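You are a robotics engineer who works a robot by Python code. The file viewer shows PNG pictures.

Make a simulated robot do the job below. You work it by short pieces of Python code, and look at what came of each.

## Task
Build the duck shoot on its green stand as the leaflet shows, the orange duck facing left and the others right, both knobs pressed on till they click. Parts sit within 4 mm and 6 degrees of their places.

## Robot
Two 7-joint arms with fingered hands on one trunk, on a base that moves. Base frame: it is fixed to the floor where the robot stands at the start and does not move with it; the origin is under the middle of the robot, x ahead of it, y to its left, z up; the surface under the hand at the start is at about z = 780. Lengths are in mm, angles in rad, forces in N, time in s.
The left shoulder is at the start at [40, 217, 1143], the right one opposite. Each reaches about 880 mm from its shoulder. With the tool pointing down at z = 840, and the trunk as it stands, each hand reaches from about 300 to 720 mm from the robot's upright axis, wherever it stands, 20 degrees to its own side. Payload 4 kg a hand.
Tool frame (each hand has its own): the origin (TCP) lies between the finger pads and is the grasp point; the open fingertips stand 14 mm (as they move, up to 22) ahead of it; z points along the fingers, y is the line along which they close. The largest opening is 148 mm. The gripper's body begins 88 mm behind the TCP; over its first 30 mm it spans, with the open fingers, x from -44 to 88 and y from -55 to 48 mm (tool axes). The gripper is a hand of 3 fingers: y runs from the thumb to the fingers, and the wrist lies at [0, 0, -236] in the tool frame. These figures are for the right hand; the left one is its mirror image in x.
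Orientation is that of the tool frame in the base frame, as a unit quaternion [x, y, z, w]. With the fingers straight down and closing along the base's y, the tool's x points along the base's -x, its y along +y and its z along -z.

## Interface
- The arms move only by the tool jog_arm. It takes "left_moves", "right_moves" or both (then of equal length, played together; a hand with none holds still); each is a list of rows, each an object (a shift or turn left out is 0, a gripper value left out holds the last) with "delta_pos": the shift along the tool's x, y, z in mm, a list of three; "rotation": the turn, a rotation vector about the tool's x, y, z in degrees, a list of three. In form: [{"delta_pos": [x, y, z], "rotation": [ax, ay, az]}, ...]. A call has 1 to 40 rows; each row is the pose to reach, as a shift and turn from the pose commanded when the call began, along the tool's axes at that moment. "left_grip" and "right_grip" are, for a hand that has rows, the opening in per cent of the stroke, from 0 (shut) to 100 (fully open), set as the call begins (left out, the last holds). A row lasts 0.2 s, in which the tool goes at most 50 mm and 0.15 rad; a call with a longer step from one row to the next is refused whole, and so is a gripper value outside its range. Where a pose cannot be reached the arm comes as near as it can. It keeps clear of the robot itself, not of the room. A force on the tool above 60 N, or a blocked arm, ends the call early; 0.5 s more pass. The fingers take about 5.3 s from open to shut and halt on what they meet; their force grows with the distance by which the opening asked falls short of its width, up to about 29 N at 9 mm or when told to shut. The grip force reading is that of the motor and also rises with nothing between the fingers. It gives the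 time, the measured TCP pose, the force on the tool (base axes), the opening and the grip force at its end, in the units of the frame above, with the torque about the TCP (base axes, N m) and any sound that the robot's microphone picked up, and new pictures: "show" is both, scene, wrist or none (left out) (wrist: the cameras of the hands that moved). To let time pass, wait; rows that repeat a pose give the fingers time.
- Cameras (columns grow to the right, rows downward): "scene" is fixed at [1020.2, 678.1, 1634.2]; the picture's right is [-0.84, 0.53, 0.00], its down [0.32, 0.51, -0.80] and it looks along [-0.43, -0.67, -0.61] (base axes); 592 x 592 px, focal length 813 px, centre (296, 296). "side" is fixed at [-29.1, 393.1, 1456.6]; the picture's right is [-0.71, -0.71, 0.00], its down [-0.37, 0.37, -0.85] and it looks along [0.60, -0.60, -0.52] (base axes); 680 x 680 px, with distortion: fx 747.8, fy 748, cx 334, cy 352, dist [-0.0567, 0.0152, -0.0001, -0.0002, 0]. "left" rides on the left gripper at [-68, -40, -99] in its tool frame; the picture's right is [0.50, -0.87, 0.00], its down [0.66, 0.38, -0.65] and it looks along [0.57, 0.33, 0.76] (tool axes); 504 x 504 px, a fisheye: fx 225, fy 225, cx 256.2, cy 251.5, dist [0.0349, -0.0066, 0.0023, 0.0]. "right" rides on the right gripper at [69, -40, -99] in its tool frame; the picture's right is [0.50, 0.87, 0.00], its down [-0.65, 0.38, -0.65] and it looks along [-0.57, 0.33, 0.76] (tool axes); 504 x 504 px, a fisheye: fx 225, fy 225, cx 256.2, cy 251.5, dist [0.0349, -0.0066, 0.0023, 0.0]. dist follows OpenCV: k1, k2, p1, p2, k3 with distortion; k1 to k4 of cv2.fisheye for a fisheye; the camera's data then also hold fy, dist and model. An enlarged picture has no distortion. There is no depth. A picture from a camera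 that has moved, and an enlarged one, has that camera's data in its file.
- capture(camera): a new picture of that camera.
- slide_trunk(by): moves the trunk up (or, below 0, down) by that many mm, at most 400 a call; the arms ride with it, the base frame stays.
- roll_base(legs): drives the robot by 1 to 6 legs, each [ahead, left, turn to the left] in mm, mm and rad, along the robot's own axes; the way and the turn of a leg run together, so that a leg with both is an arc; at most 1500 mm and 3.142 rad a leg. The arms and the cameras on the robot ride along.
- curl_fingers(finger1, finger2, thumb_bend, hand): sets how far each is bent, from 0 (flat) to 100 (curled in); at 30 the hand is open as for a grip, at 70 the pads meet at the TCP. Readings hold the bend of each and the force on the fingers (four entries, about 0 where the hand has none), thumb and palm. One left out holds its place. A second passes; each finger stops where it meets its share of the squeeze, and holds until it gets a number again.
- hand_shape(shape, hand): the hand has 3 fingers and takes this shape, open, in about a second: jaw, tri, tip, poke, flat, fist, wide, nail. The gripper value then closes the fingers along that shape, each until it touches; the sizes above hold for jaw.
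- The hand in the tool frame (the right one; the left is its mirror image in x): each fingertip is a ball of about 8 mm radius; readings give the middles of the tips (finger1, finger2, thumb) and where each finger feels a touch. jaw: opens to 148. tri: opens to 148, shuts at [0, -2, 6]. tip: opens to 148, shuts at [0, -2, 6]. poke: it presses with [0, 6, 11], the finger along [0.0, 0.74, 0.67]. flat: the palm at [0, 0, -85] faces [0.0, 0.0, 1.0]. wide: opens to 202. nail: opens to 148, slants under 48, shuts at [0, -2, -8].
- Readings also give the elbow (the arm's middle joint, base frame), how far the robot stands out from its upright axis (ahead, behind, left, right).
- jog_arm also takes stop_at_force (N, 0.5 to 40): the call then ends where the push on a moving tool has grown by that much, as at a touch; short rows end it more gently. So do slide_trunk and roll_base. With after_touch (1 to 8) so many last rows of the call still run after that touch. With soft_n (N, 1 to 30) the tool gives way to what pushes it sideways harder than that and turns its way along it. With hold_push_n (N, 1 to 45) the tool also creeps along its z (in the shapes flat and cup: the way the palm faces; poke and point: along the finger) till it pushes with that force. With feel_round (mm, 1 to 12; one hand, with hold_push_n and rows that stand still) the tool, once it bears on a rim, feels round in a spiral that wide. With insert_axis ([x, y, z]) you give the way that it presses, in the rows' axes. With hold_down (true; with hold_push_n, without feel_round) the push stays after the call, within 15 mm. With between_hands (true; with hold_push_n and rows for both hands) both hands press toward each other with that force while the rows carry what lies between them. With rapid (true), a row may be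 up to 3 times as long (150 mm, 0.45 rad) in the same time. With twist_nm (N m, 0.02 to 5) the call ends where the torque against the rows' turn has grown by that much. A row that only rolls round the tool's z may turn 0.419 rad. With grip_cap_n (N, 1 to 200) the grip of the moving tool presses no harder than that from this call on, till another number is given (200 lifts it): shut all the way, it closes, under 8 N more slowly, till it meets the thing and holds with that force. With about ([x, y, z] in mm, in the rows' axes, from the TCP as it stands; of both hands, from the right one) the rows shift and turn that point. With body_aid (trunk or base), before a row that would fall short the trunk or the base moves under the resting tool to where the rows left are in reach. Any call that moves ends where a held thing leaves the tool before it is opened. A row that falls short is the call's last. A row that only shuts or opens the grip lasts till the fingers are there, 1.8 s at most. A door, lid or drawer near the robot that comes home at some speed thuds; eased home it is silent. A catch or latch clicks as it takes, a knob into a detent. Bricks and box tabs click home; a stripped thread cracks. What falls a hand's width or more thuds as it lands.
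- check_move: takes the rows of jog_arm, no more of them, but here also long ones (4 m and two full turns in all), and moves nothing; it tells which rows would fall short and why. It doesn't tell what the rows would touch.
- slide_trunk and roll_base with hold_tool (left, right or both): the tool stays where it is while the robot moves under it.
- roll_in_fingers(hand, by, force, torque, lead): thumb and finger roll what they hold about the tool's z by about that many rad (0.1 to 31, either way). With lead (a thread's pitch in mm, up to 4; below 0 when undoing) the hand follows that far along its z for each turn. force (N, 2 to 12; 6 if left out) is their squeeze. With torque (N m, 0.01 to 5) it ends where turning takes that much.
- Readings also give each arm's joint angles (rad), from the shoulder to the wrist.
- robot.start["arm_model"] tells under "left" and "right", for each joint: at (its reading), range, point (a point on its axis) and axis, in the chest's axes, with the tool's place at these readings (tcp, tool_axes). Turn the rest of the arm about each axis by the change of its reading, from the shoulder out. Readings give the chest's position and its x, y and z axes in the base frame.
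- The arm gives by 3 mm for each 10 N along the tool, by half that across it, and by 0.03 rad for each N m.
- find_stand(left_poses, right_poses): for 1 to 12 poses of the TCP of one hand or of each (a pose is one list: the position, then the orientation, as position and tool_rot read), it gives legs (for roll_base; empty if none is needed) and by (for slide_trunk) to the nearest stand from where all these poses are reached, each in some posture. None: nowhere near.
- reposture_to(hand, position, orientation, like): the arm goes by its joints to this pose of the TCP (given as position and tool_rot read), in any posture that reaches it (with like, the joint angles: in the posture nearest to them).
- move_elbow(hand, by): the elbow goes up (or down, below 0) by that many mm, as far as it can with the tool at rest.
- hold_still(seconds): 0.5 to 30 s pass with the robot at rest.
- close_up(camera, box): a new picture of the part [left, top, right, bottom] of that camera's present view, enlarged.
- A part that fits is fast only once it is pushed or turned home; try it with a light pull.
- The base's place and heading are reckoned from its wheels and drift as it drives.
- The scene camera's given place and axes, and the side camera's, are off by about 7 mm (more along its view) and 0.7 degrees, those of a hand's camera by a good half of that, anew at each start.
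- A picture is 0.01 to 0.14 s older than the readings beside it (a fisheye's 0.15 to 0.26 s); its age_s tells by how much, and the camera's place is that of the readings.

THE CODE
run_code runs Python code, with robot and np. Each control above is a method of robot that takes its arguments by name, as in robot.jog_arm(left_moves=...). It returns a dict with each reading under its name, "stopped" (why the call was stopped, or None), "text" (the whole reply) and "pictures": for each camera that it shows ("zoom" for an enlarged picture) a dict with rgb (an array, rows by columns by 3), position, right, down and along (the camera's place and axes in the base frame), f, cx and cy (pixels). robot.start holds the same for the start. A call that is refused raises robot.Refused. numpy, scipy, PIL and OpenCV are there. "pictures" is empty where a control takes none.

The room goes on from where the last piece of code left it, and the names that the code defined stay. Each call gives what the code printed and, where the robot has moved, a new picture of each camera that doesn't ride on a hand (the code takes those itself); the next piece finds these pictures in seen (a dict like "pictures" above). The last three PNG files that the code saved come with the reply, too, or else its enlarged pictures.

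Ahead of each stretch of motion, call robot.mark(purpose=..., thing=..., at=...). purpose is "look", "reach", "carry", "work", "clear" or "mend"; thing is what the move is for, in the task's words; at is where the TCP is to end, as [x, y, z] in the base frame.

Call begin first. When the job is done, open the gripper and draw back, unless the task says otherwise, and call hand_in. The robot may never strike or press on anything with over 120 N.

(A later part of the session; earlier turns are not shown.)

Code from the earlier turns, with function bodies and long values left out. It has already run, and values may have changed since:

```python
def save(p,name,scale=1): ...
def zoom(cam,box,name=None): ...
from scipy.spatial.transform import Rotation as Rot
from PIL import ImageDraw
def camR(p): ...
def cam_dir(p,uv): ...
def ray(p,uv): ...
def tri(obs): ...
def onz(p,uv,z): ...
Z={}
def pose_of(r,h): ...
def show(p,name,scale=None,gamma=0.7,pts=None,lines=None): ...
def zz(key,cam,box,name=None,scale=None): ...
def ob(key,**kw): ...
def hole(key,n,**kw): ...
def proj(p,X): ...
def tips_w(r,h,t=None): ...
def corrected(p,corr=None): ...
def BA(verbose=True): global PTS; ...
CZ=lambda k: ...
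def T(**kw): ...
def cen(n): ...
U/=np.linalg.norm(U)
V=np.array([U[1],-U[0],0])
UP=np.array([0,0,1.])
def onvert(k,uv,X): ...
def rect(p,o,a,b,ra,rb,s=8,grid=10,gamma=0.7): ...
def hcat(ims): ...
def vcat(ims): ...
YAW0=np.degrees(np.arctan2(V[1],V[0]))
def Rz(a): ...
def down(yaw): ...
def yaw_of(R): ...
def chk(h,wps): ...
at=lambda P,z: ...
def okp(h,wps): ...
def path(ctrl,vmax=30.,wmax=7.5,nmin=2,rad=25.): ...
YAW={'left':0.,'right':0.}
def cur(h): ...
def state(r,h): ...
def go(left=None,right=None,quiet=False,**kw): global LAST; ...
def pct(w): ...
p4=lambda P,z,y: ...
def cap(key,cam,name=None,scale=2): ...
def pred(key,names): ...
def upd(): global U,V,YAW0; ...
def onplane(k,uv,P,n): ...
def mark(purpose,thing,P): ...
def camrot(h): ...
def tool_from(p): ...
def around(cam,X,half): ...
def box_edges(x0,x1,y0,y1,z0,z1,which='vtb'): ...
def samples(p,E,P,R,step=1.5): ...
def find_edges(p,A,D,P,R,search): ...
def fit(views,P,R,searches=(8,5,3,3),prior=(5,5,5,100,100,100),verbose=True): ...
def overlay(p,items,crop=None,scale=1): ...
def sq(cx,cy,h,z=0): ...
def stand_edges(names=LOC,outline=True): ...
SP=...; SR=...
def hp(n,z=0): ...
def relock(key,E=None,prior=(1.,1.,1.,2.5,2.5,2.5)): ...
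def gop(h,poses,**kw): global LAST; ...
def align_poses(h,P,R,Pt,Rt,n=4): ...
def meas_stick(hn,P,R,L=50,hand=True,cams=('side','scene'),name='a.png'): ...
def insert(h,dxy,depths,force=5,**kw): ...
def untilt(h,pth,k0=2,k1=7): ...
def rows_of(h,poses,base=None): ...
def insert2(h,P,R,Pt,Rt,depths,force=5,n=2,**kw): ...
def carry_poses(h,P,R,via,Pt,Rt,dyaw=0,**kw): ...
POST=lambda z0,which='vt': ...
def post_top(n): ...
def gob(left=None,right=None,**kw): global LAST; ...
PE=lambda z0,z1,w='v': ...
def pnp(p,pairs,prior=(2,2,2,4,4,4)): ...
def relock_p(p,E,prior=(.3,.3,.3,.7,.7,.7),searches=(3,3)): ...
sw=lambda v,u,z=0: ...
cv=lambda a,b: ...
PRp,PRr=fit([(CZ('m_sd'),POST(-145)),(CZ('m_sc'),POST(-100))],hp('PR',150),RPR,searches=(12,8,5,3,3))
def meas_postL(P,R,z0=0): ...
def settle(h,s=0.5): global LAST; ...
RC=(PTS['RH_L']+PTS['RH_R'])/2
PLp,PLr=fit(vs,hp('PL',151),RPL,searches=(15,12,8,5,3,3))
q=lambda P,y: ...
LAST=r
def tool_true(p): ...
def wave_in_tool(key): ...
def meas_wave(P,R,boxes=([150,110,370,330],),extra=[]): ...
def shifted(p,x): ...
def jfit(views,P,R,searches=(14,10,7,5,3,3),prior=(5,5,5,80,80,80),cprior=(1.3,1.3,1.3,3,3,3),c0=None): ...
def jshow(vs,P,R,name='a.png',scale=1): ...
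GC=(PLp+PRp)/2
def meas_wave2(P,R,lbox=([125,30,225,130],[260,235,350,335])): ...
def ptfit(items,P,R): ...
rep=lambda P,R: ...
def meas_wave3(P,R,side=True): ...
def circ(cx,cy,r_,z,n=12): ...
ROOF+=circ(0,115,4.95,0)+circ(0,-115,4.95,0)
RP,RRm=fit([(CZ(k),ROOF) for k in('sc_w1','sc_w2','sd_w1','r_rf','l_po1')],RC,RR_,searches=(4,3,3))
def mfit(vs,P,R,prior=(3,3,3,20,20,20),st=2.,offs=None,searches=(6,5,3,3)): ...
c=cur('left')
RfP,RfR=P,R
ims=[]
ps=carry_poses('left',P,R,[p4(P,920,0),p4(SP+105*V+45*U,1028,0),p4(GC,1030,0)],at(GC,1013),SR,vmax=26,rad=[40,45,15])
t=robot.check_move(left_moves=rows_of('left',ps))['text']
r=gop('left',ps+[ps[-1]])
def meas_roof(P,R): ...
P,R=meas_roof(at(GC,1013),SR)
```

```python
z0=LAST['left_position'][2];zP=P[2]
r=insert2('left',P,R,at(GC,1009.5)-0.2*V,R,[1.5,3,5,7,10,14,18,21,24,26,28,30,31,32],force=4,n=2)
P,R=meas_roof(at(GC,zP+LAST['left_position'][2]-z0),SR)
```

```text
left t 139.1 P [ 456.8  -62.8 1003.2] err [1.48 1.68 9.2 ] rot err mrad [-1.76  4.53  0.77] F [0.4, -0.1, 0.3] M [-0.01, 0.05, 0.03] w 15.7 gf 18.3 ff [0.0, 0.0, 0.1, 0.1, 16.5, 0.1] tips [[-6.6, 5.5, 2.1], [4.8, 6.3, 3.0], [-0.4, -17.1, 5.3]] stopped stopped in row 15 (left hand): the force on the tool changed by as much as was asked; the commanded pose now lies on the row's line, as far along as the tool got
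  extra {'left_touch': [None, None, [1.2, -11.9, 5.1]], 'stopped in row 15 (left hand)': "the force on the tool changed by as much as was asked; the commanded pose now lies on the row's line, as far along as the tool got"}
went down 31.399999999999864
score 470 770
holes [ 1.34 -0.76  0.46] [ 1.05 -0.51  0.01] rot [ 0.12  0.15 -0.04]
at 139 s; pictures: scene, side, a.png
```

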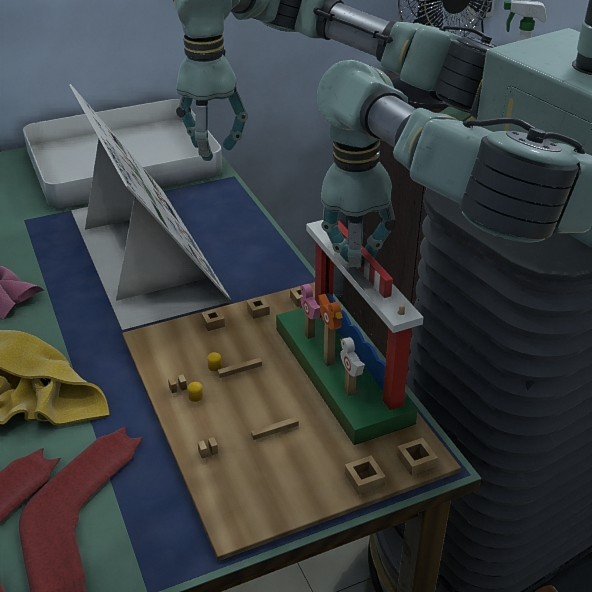

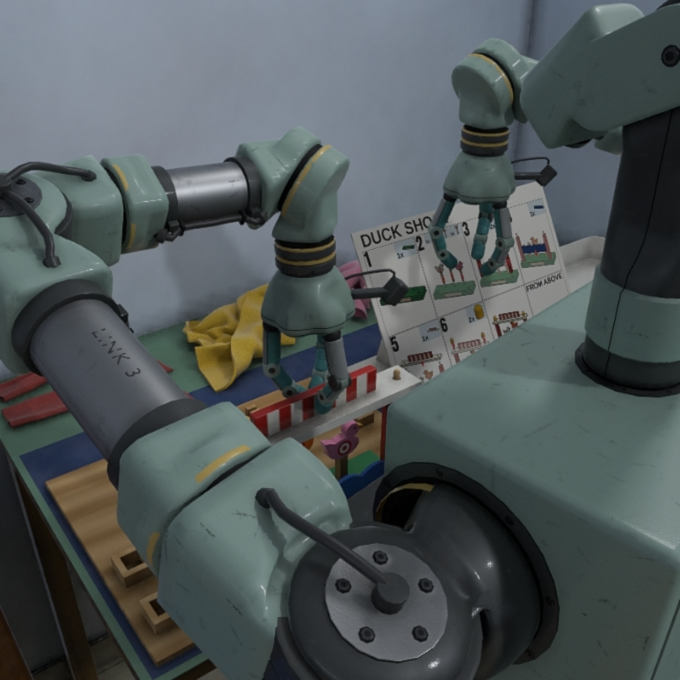

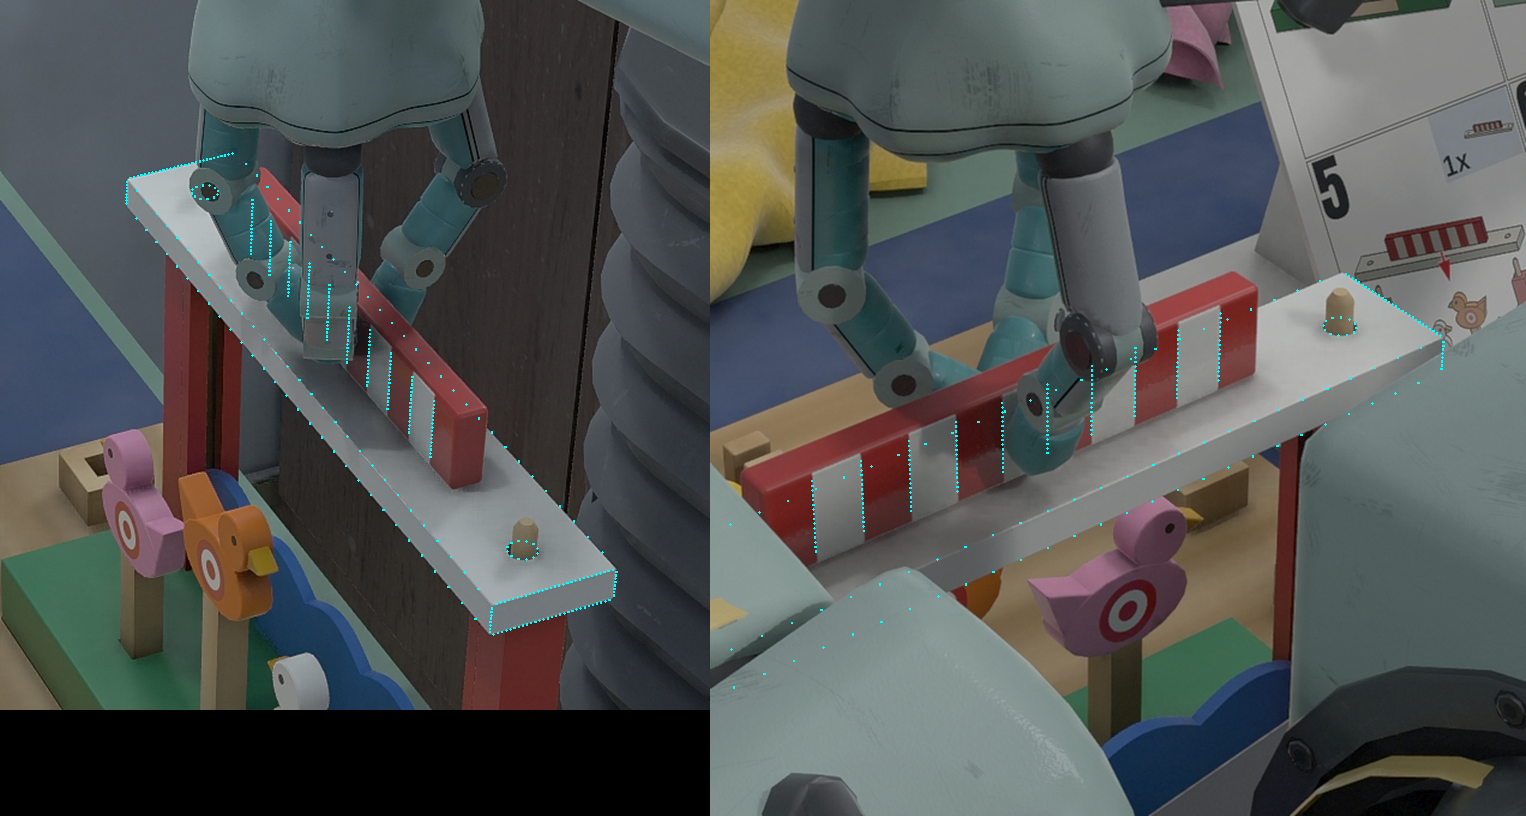

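```python
c=cur('left');LP=np.array([450,330,1010.])
t=okp('left',[(at(c,1055),c[3]),(at(hp('PL'),1060),-75),(LP,-20)]);print(t);assert 'short' not in t
mark('clear','roof',LP)
r=go(left=[c],left_grip=pct(40))
r=gop('left',untilt('left',path([c,p4(c,1062,c[3]),[465,160,1062,-55],[*LP,-20]],vmax=35,rad=[22,60])))
zz('k_sc','scene',[160,335,258,433]);zz('k_sd','side',[215,370,327,482]);show(Z['k_sc'],'b.png')
def yellow(p):
    a=np.asarray(p['rgb']).astype(float)+1;return (a[...,2]/a[...,0]<0.3)&(a[...,1]/a[...,0]>0.6)&(a[...,1]/a[...,0]<0.95)
print(T(sc_w1=(244.5,150),sd_w1=(548,260),r_rf=(120,168)),T(sc_w1=(149,285),sd_w1=(281,240),r_rf=(168,305)))
def axis_xy(items):
    A=[];b=[]
    for k,uv in items:
        o,d=ray(CZ(k) if isinstance(k,str) else k,uv);n=np.array([-d[1],d[0]]);n/=np.linalg.norm(n);A.append(n);b.append(n@o[:2])
    x=np.linalg.lstsq(np.array(A),np.array(b),rcond=None)[0];print('axis',x,np.array(A)@x-b);return x
K1=axis_xy([('sc_w1',(244.5,140)),('sd_w1',(548,260)),('r_rf',(120,170))]);K2=axis_xy([('sc_w1',(149,280)),('sd_w1',(281,240)),('r_rf',(167.5,307))])
hcat([rect(CZ('k_sc'),at(K1,800),-U,V,(-50,50),(-80,50),6),rect(CZ('k_sc'),at(K2,808),-U,V,(-50,50),(-50,50),6),rect(CZ('sd_w1'),at(K1,790),np.array([-0.66,-0.751,0]),UP,(-20,20),(-15,40),12,grid=5)]).save('a.png')
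```

```text
every row is in reach
left t 140.5 P [ 456.8  -63.6 1002. ] err [1.48 0.88 2.39] rot err mrad [ 0.84  1.57 -0.81] F [-0.5, -0.3, 0.2] M [0.01, -0.02, -0.02] w 39.8 gf 0.1 ff [0.0, 0.1, 0.1, 0.0, 0.0, 0.1] tips [[-23.6, 14.1, 6.0], [23.8, 13.8, 5.9], [-0.1, -27.8, 5.0]] stopped None
  extra {'left_mean force': [0.23, -0.22, 0.06], 'right_mean force': [0.02, -0.16, -0.11], "left joints allow a turn about the tool's z of": [0.873, -5.76]}
left t 145.2 P [ 452.9  331.6 1013.3] err [2.9 1.6 3.3] rot err mrad [-3.59  2.66  3.31] F [0.1, -0.2, 0.1] M [0.01, 0.0, -0.02] w 40.0 gf 0.1 ff [0.1, 0.0, 0.0, 0.0, 0.1, 0.1] tips [[-23.6, 14.1, 6.0], [23.8, 13.8, 5.9], [-0.1, -27.8, 5.0]] stopped None
(array([ 632.49, -183.35,  794.3 ]), [1.3, 1.1, 0.1]) (array([ 686.24, -139.48,  796.68]), [0.6, 0.3, 0.3])
axis [ 631.63 -183.42] [ 0.04 -0.04  0.04]
axis [ 686.46 -139.31] [-0.07  0.07 -0.09]
at 145 s; pictures: scene, side, b.png, a.png
```

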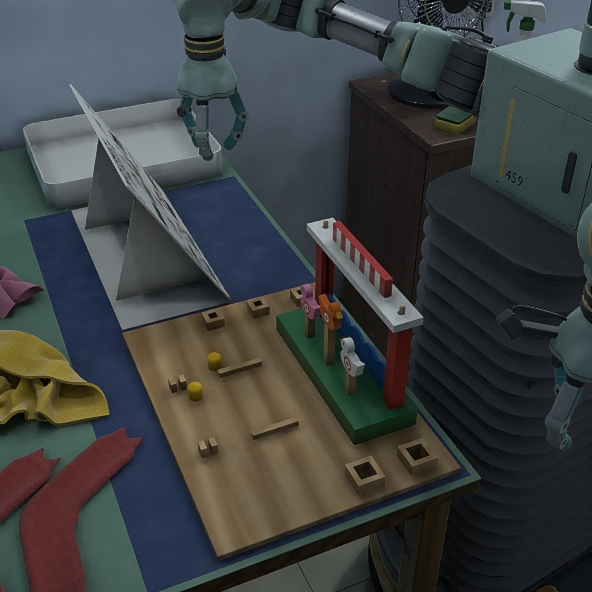

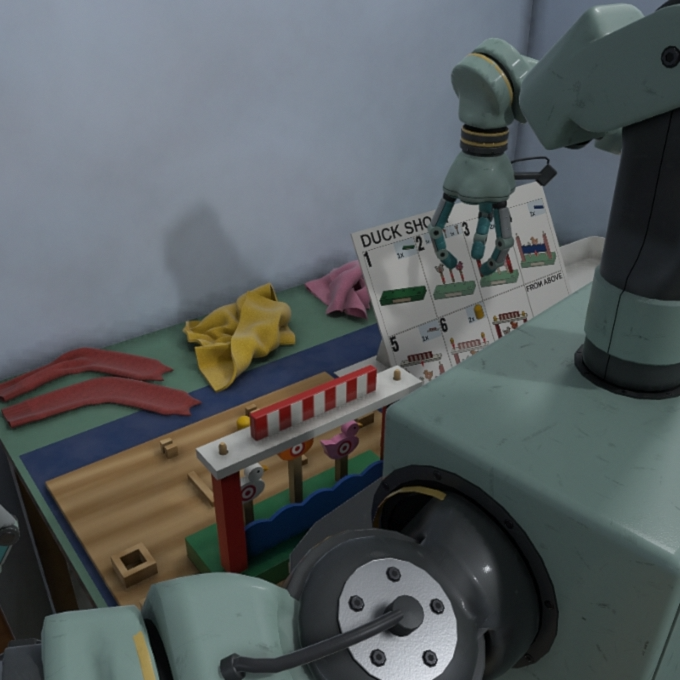

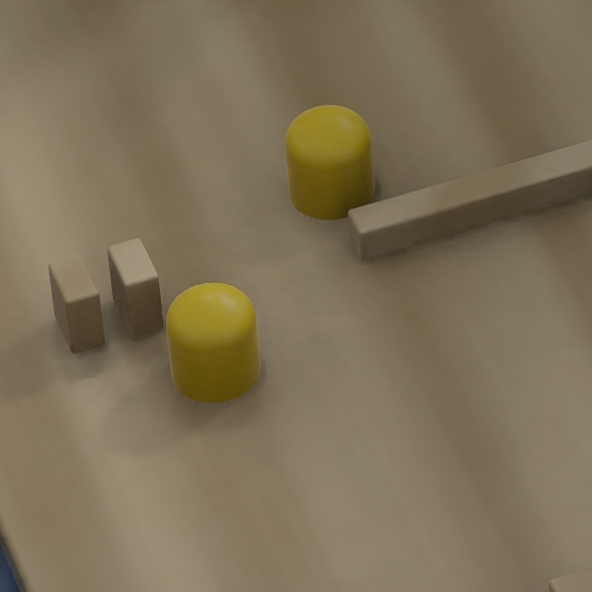

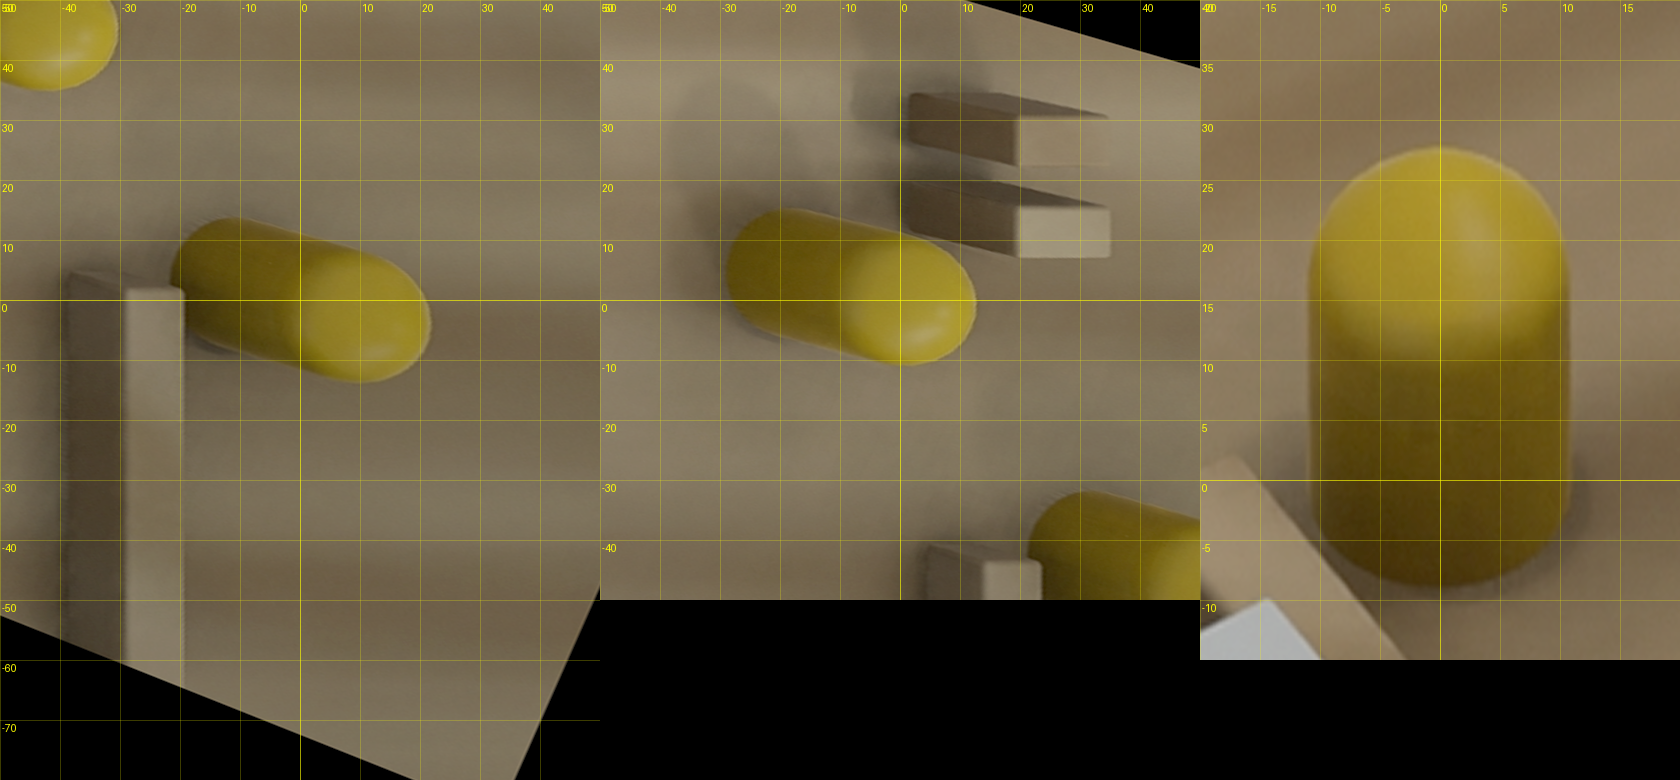

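```python
c=cur('right');YK=YAW0+20;ER=np.array([-0.3,0.9,1.3])
g=at(K1,808)
t=okp('right',[([545,-265,1030],16),(at(g,930),YK),(g,YK),(at(g,950),YK),(at(hp('PR'),1045),YAW0),(at(hp('PR'),995),YAW0)]);print(t);assert 'short' not in t
mark('reach','first knob',g)
r=go(right=path([c,[545,-265,1025,15],p4(g-ER,930,YK),p4(g-ER,845,YK)],vmax=30,rad=[50,45]),right_grip=pct(38))
def tips_img(key,h,scale=2,extra=[]):
    p=CZ(key);im=overlay(p,extra,scale=scale);d=ImageDraw.Draw(im)
    Pt,Rt=tool_from(Z[key]) if p['cam']==h else pose_of(LAST,h)
    t=np.array(LAST[h+'_fingertips']);rr=np.linalg.norm(t[:,:2],axis=1).mean();t0=np.array([[-.866*rr,.5*rr,6],[.866*rr,.5*rr,6],[0,-rr,6]])
    for X in Pt+t0@Rt.T:
        u,v=proj(p,X)[0]*scale;q=scale*8*p['f']/np.linalg.norm(X-p['position']);d.ellipse([u-q,v-q,u+q,v+q],outline='red')
    return im
KN=circ(0,0,11,0.5,16)+circ(0,0,11,17,16)
zz('m_r','right',[180,140,335,295]);zz('m_sc','scene',around('scene',at(K1,825),49))
hcat([tips_img('m_r','right',1.5,[(KN,at(K1,790),np.eye(3))]),tips_img('m_sc','right',1.3,[(KN,at(K1,790),np.eye(3))])]).save('a.png');print(tool_from(Z['m_r'])[0])
```

```text
every row is in reach
right t 149.6 P [ 630.6 -183.   846.8] err [-1.33  1.32  1.8 ] rot err mrad [5.97 0.62 8.5 ] F [-0.2, 0.7, -0.2] M [-0.02, -0.02, -0.02] w 38.7 gf 0.0 ff [0.1, 0.0, 0.1, 0.1, 0.1, 0.0] tips [[22.6, 13.1, 6.4], [-23.4, 12.8, 5.7], [0.3, -27.1, 6.0]] stopped None
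  extra {"right joints allow a turn about the tool's z of": [1.571, -4.887]}
[ 631.28 -183.03  847.32]
at 150 s; pictures: scene, side, a.png
```

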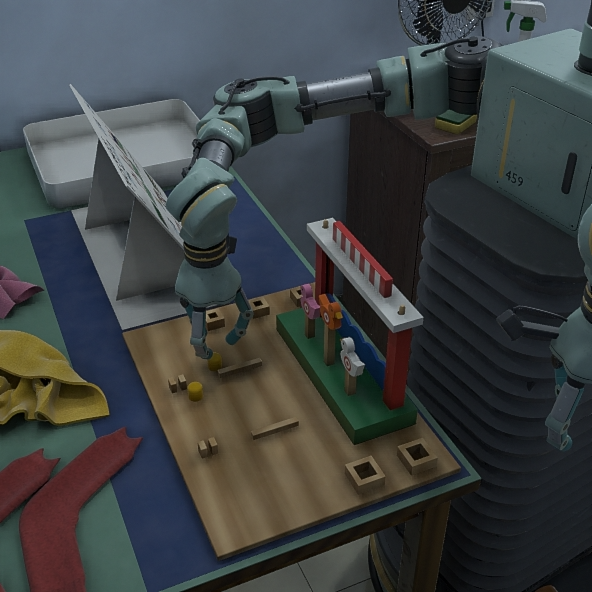

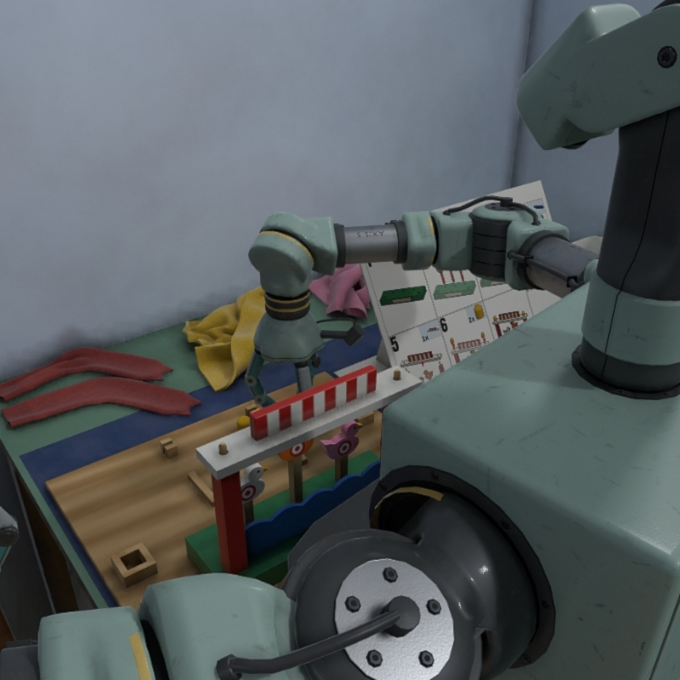

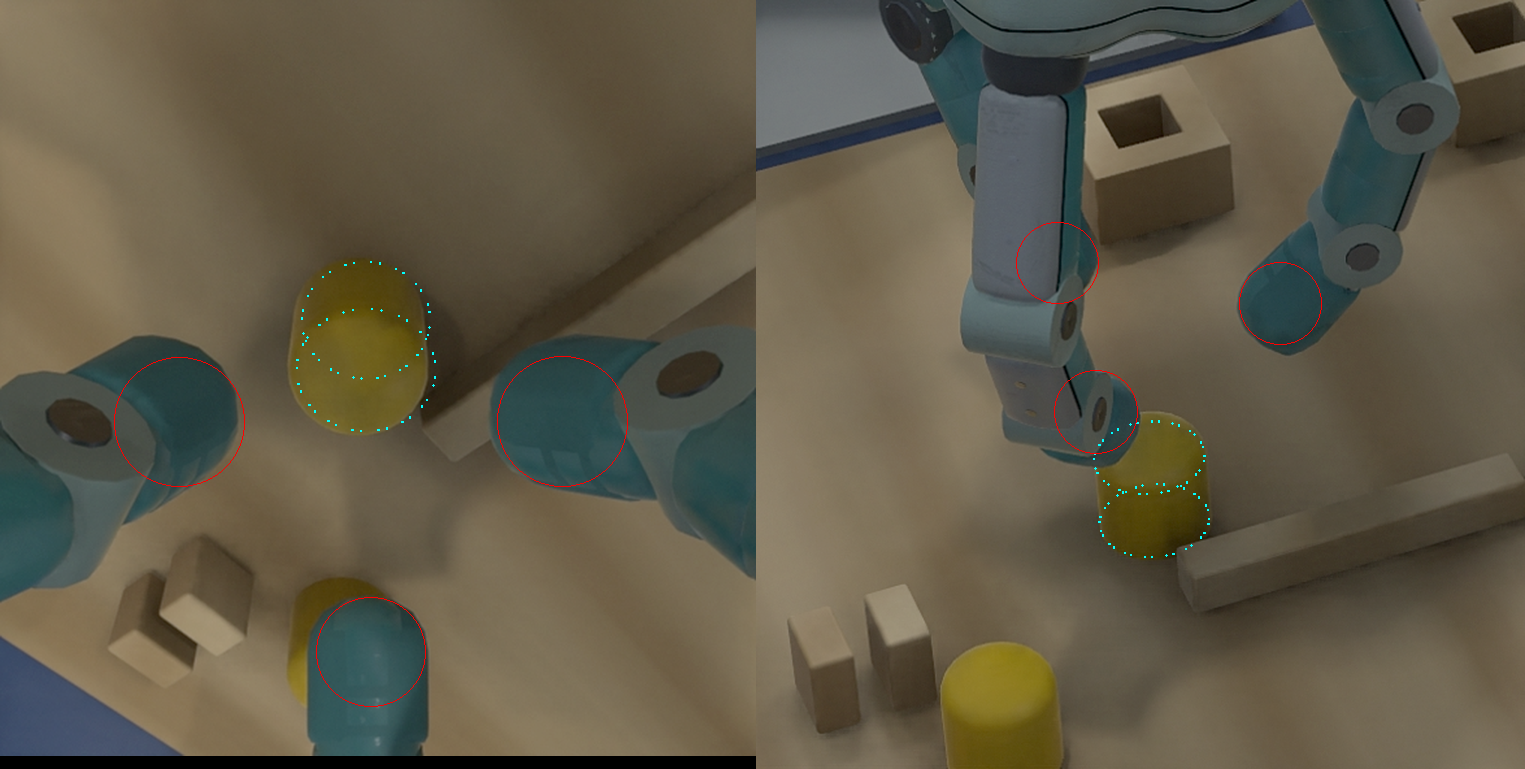

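```python
c=cur('right');g=c+[0.6,-0.6,0,0]
r=go(right=[p4(g,z,YK) for z in(840,835,830,825,820,815,811,808,806.3)],stop_at_force=4)
assert not r['stopped']
r=go(right=[cur('right')],right_grip=0,grip_cap_n=22)
zz('m_r','right',[180,140,335,295]);zz('m_sc','scene',around('scene',at(K1,815),49))
hcat([tips_img('m_r','right',1.5,[(KN,at(K1,790),np.eye(3))]),tips_img('m_sc','right',1.3,[(KN,at(K1,790),np.eye(3))])]).save('a.png');print(tool_from(Z['m_r'])[0])
ims=[]
for k,cam,X in(('tL_sc','scene',PLp),('tL_sd','side',PLp),('tR_sc','scene',PRp),('tR_sd','side',PRp)):
    zz(k,cam,around(cam,X+[0,0,12],25 if cam=='scene' else 29));ims.append(overlay(CZ(k),[(circ(0,0,2.2,24,8),X,SR)],(X+[0,0,18],200)))
hcat(ims).save('b.png')
```

```text
right t 151.8 P [ 631.1 -183.3  807.7] err [-1.43  1.62  1.4 ] rot err mrad [3.98 0.41 6.51] F [0.4, 0.3, 0.5] M [0.01, -0.01, -0.02] w 38.7 gf 0.1 ff [0.0, 0.0, 0.0, 0.0, 0.1, 0.0] tips [[22.6, 13.1, 6.4], [-23.4, 12.8, 5.7], [0.3, -27.1, 6.0]] stopped None
  extra {"right joints allow a turn about the tool's z of": [1.571, -4.887]}
right t 153.2 P [ 631.1 -183.2  807.5] err [-1.43  1.72  1.2 ] rot err mrad [5.97 0.62 6.51] F [0.2, -0.2, 0.0] M [0.01, -0.02, -0.04] w 18.9 gf 22.0 ff [19.2, 19.6, 0.0, 0.1, 18.8, 0.1] tips [[12.9, 6.3, 4.0], [-14.6, 9.2, 4.8], [-0.1, -15.2, 4.5]] stopped None
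  extra {'left_mean force': [0.15, -0.09, -0.02], 'right_mean force': [-0.02, 0.12, 0.21], 'right_touch': [[7.0, 4.8, 3.2], [-10.3, 6.2, 3.3], [0.0, -10.5, 2.8]], "right joints allow a turn about the tool's z of": [1.571, -4.887]}
[ 630.64 -183.85  808.04]
at 153 s; pictures: scene, side, a.png, b.png
```

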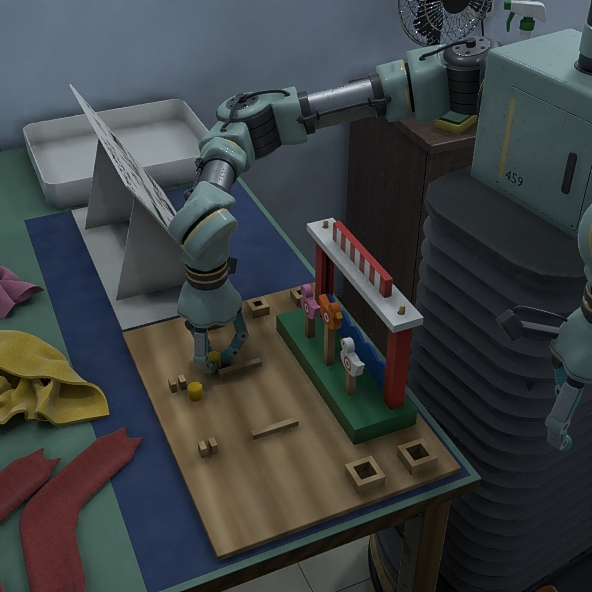

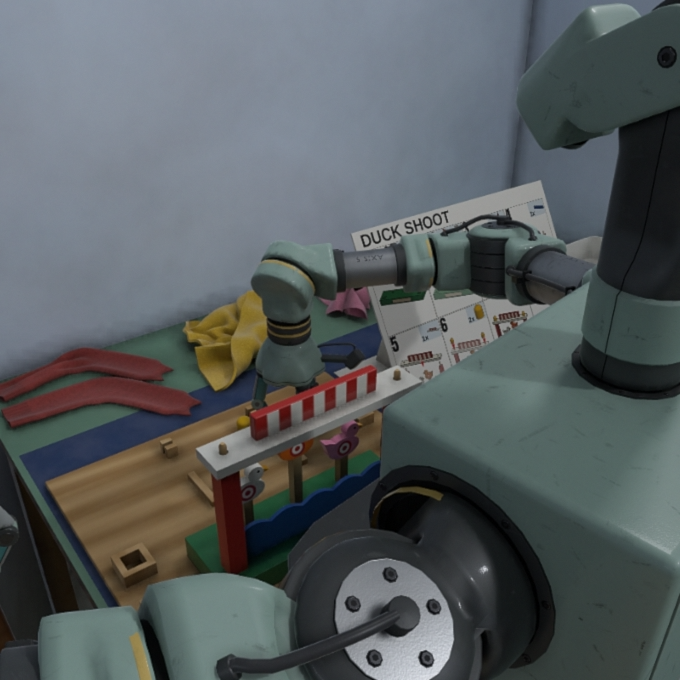

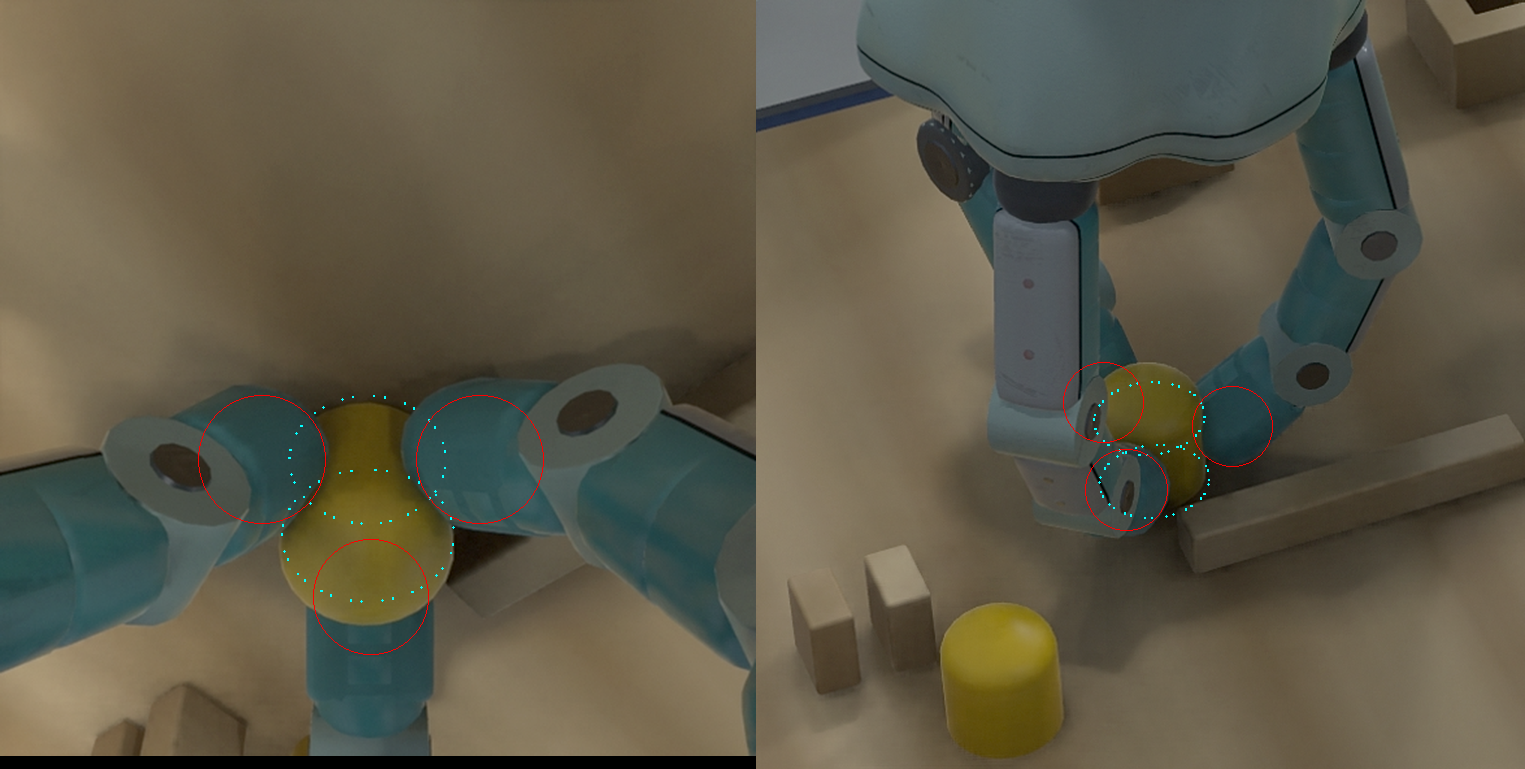

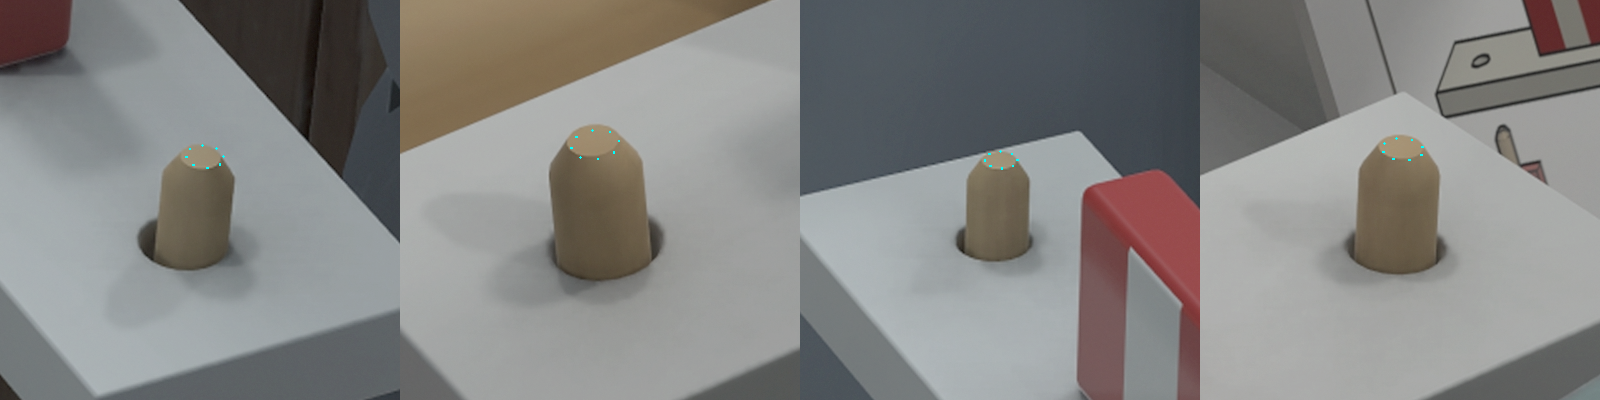

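```python
PINR=PRp+[0,0,24]+0.15*V;PINL=PLp+[0,0,24]+0.45*V
c=cur('right');ER=np.array([-1,1.2,1.3])
mark('carry','first knob',at(PINR,998))
pth=path([c,p4(c,900,YK),p4(PINR+110*V,1042,YAW0+4),p4(PINR-ER,1042,YAW0),p4(PINR-ER,1018,YAW0)],vmax=28,rad=[45,45,20])
r=go(right=np.r_[pth,pth[-1:]])
def knob_views(X):
    zz('m_r','right',[200,160,310,270]);zz('m_sc','scene',around('scene',X+[0,0,10],28));zz('m_sd','side',around('side',X+[0,0,10],34))
    ims=[]
    for k in('m_sc','m_sd','m_r'):
        p=CZ(k);d=X-p['position'];a=np.array([d[1],-d[0],0]);a/=np.linalg.norm(a)
        ims.append(rect(p,X,a,UP,(-25,25),(-30,55),11,grid=5))
    hcat(ims).save('a.png')
knob_views(PINR)
```

```text
right t 157.1 P [ 433.7 -177.6 1020.2] err [-1.26 -0.38  2.2 ] rot err mrad [ 1.99 -0.14  7.04] F [-0.1, -0.7, -0.3] M [0.03, 0.01, -0.01] w 18.6 gf 15.5 ff [14.2, 14.7, 0.0, 0.0, 13.3, 0.0] tips [[12.9, 6.3, 4.0], [-14.3, 8.9, 5.5], [-0.1, -15.2, 4.5]] stopped None
  extra {'right_touch': [[8.3, 4.7, 4.4], [-10.7, 6.0, 3.9], [-1.3, -10.2, 4.7]], "right joints allow a turn about the tool's z of": [0.873, -5.585]}
at 157 s; pictures: scene, side, a.png
```

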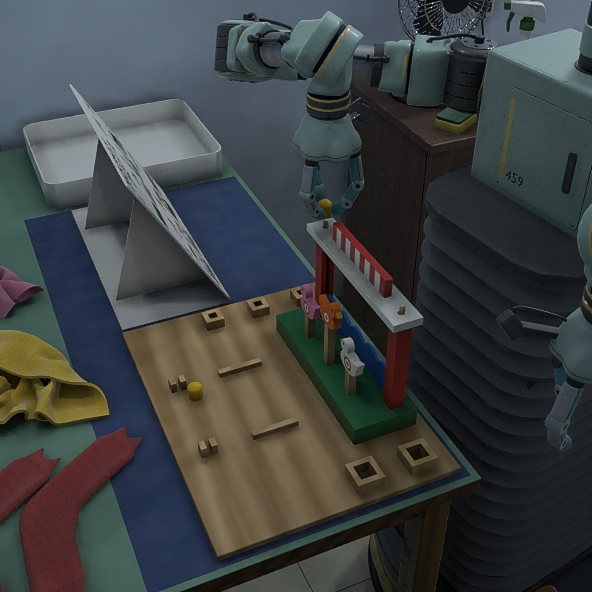

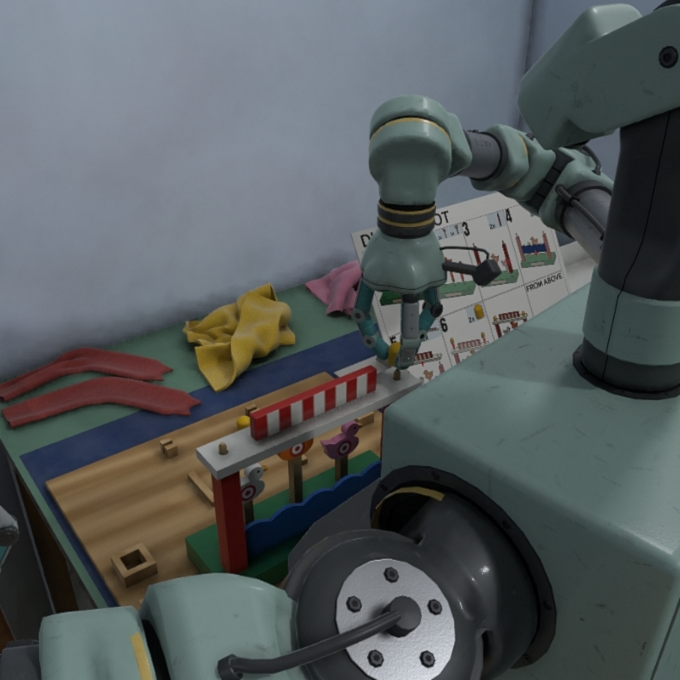

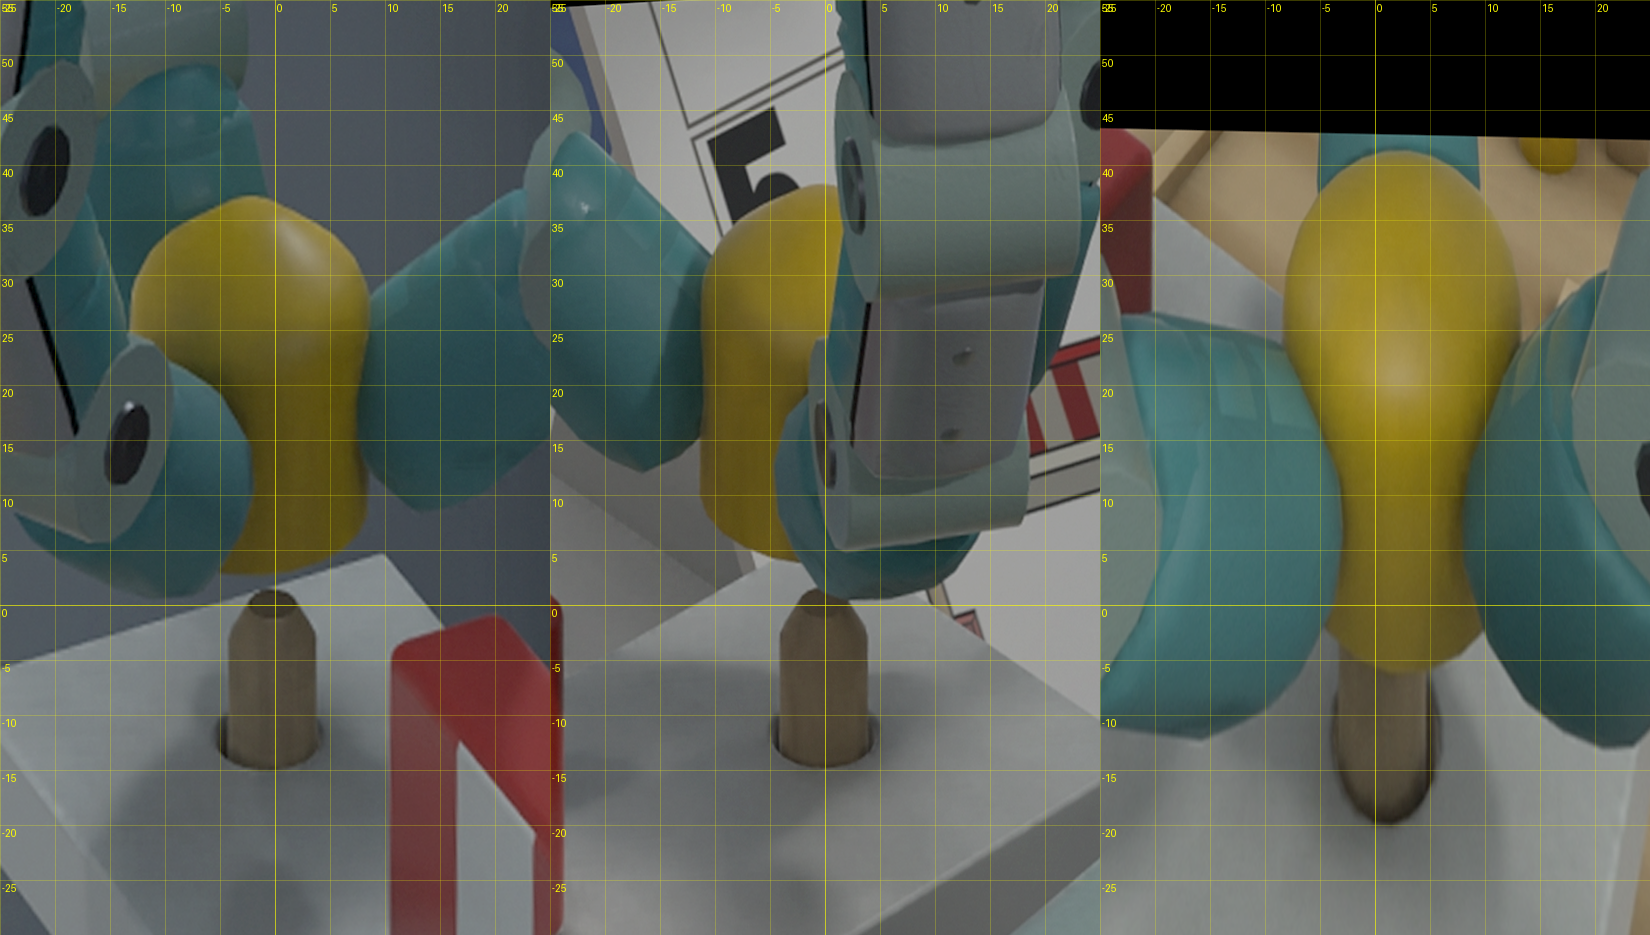

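```python
def solve_off(X,o_sc,o_sd):
    A=[]
    for k in('m_sc','m_sd'):
        d=X-CZ(k)['position'];a=np.array([d[1],-d[0]]);A.append(a/np.linalg.norm(a))
    return np.r_[np.linalg.solve(np.array(A),[o_sc,o_sd]),0,0]
o=solve_off(PINR,-2.0,-0.1);print(o)
c=cur('right');g=c-o-[0,0,8,0]
r=go(right=[c+(g-c)*t for t in(0.3,0.75,1,1)])
knob_views(PINR)
```

```text
[ 1.38 -1.53  0.    0.  ]
right t 158.1 P [ 433.6 -175.1 1010.6] err [0.02 0.59 0.6 ] rot err mrad [0.14 1.99 7.04] F [0.5, 0.3, 0.5] M [-0.01, 0.0, 0.02] w 18.7 gf 15.5 ff [14.2, 14.6, 0.0, 0.0, 12.3, 0.0] tips [[12.9, 6.3, 4.0], [-15.2, 8.6, 5.2], [-0.1, -15.2, 4.5]] stopped None
  extra {'right_touch': [[7.8, 6.2, 4.5], [-9.8, 5.2, 4.1], [-0.5, -10.7, 2.9]], "right joints allow a turn about the tool's z of": [0.873, -5.585]}
at 158 s; pictures: scene, side, a.png
```

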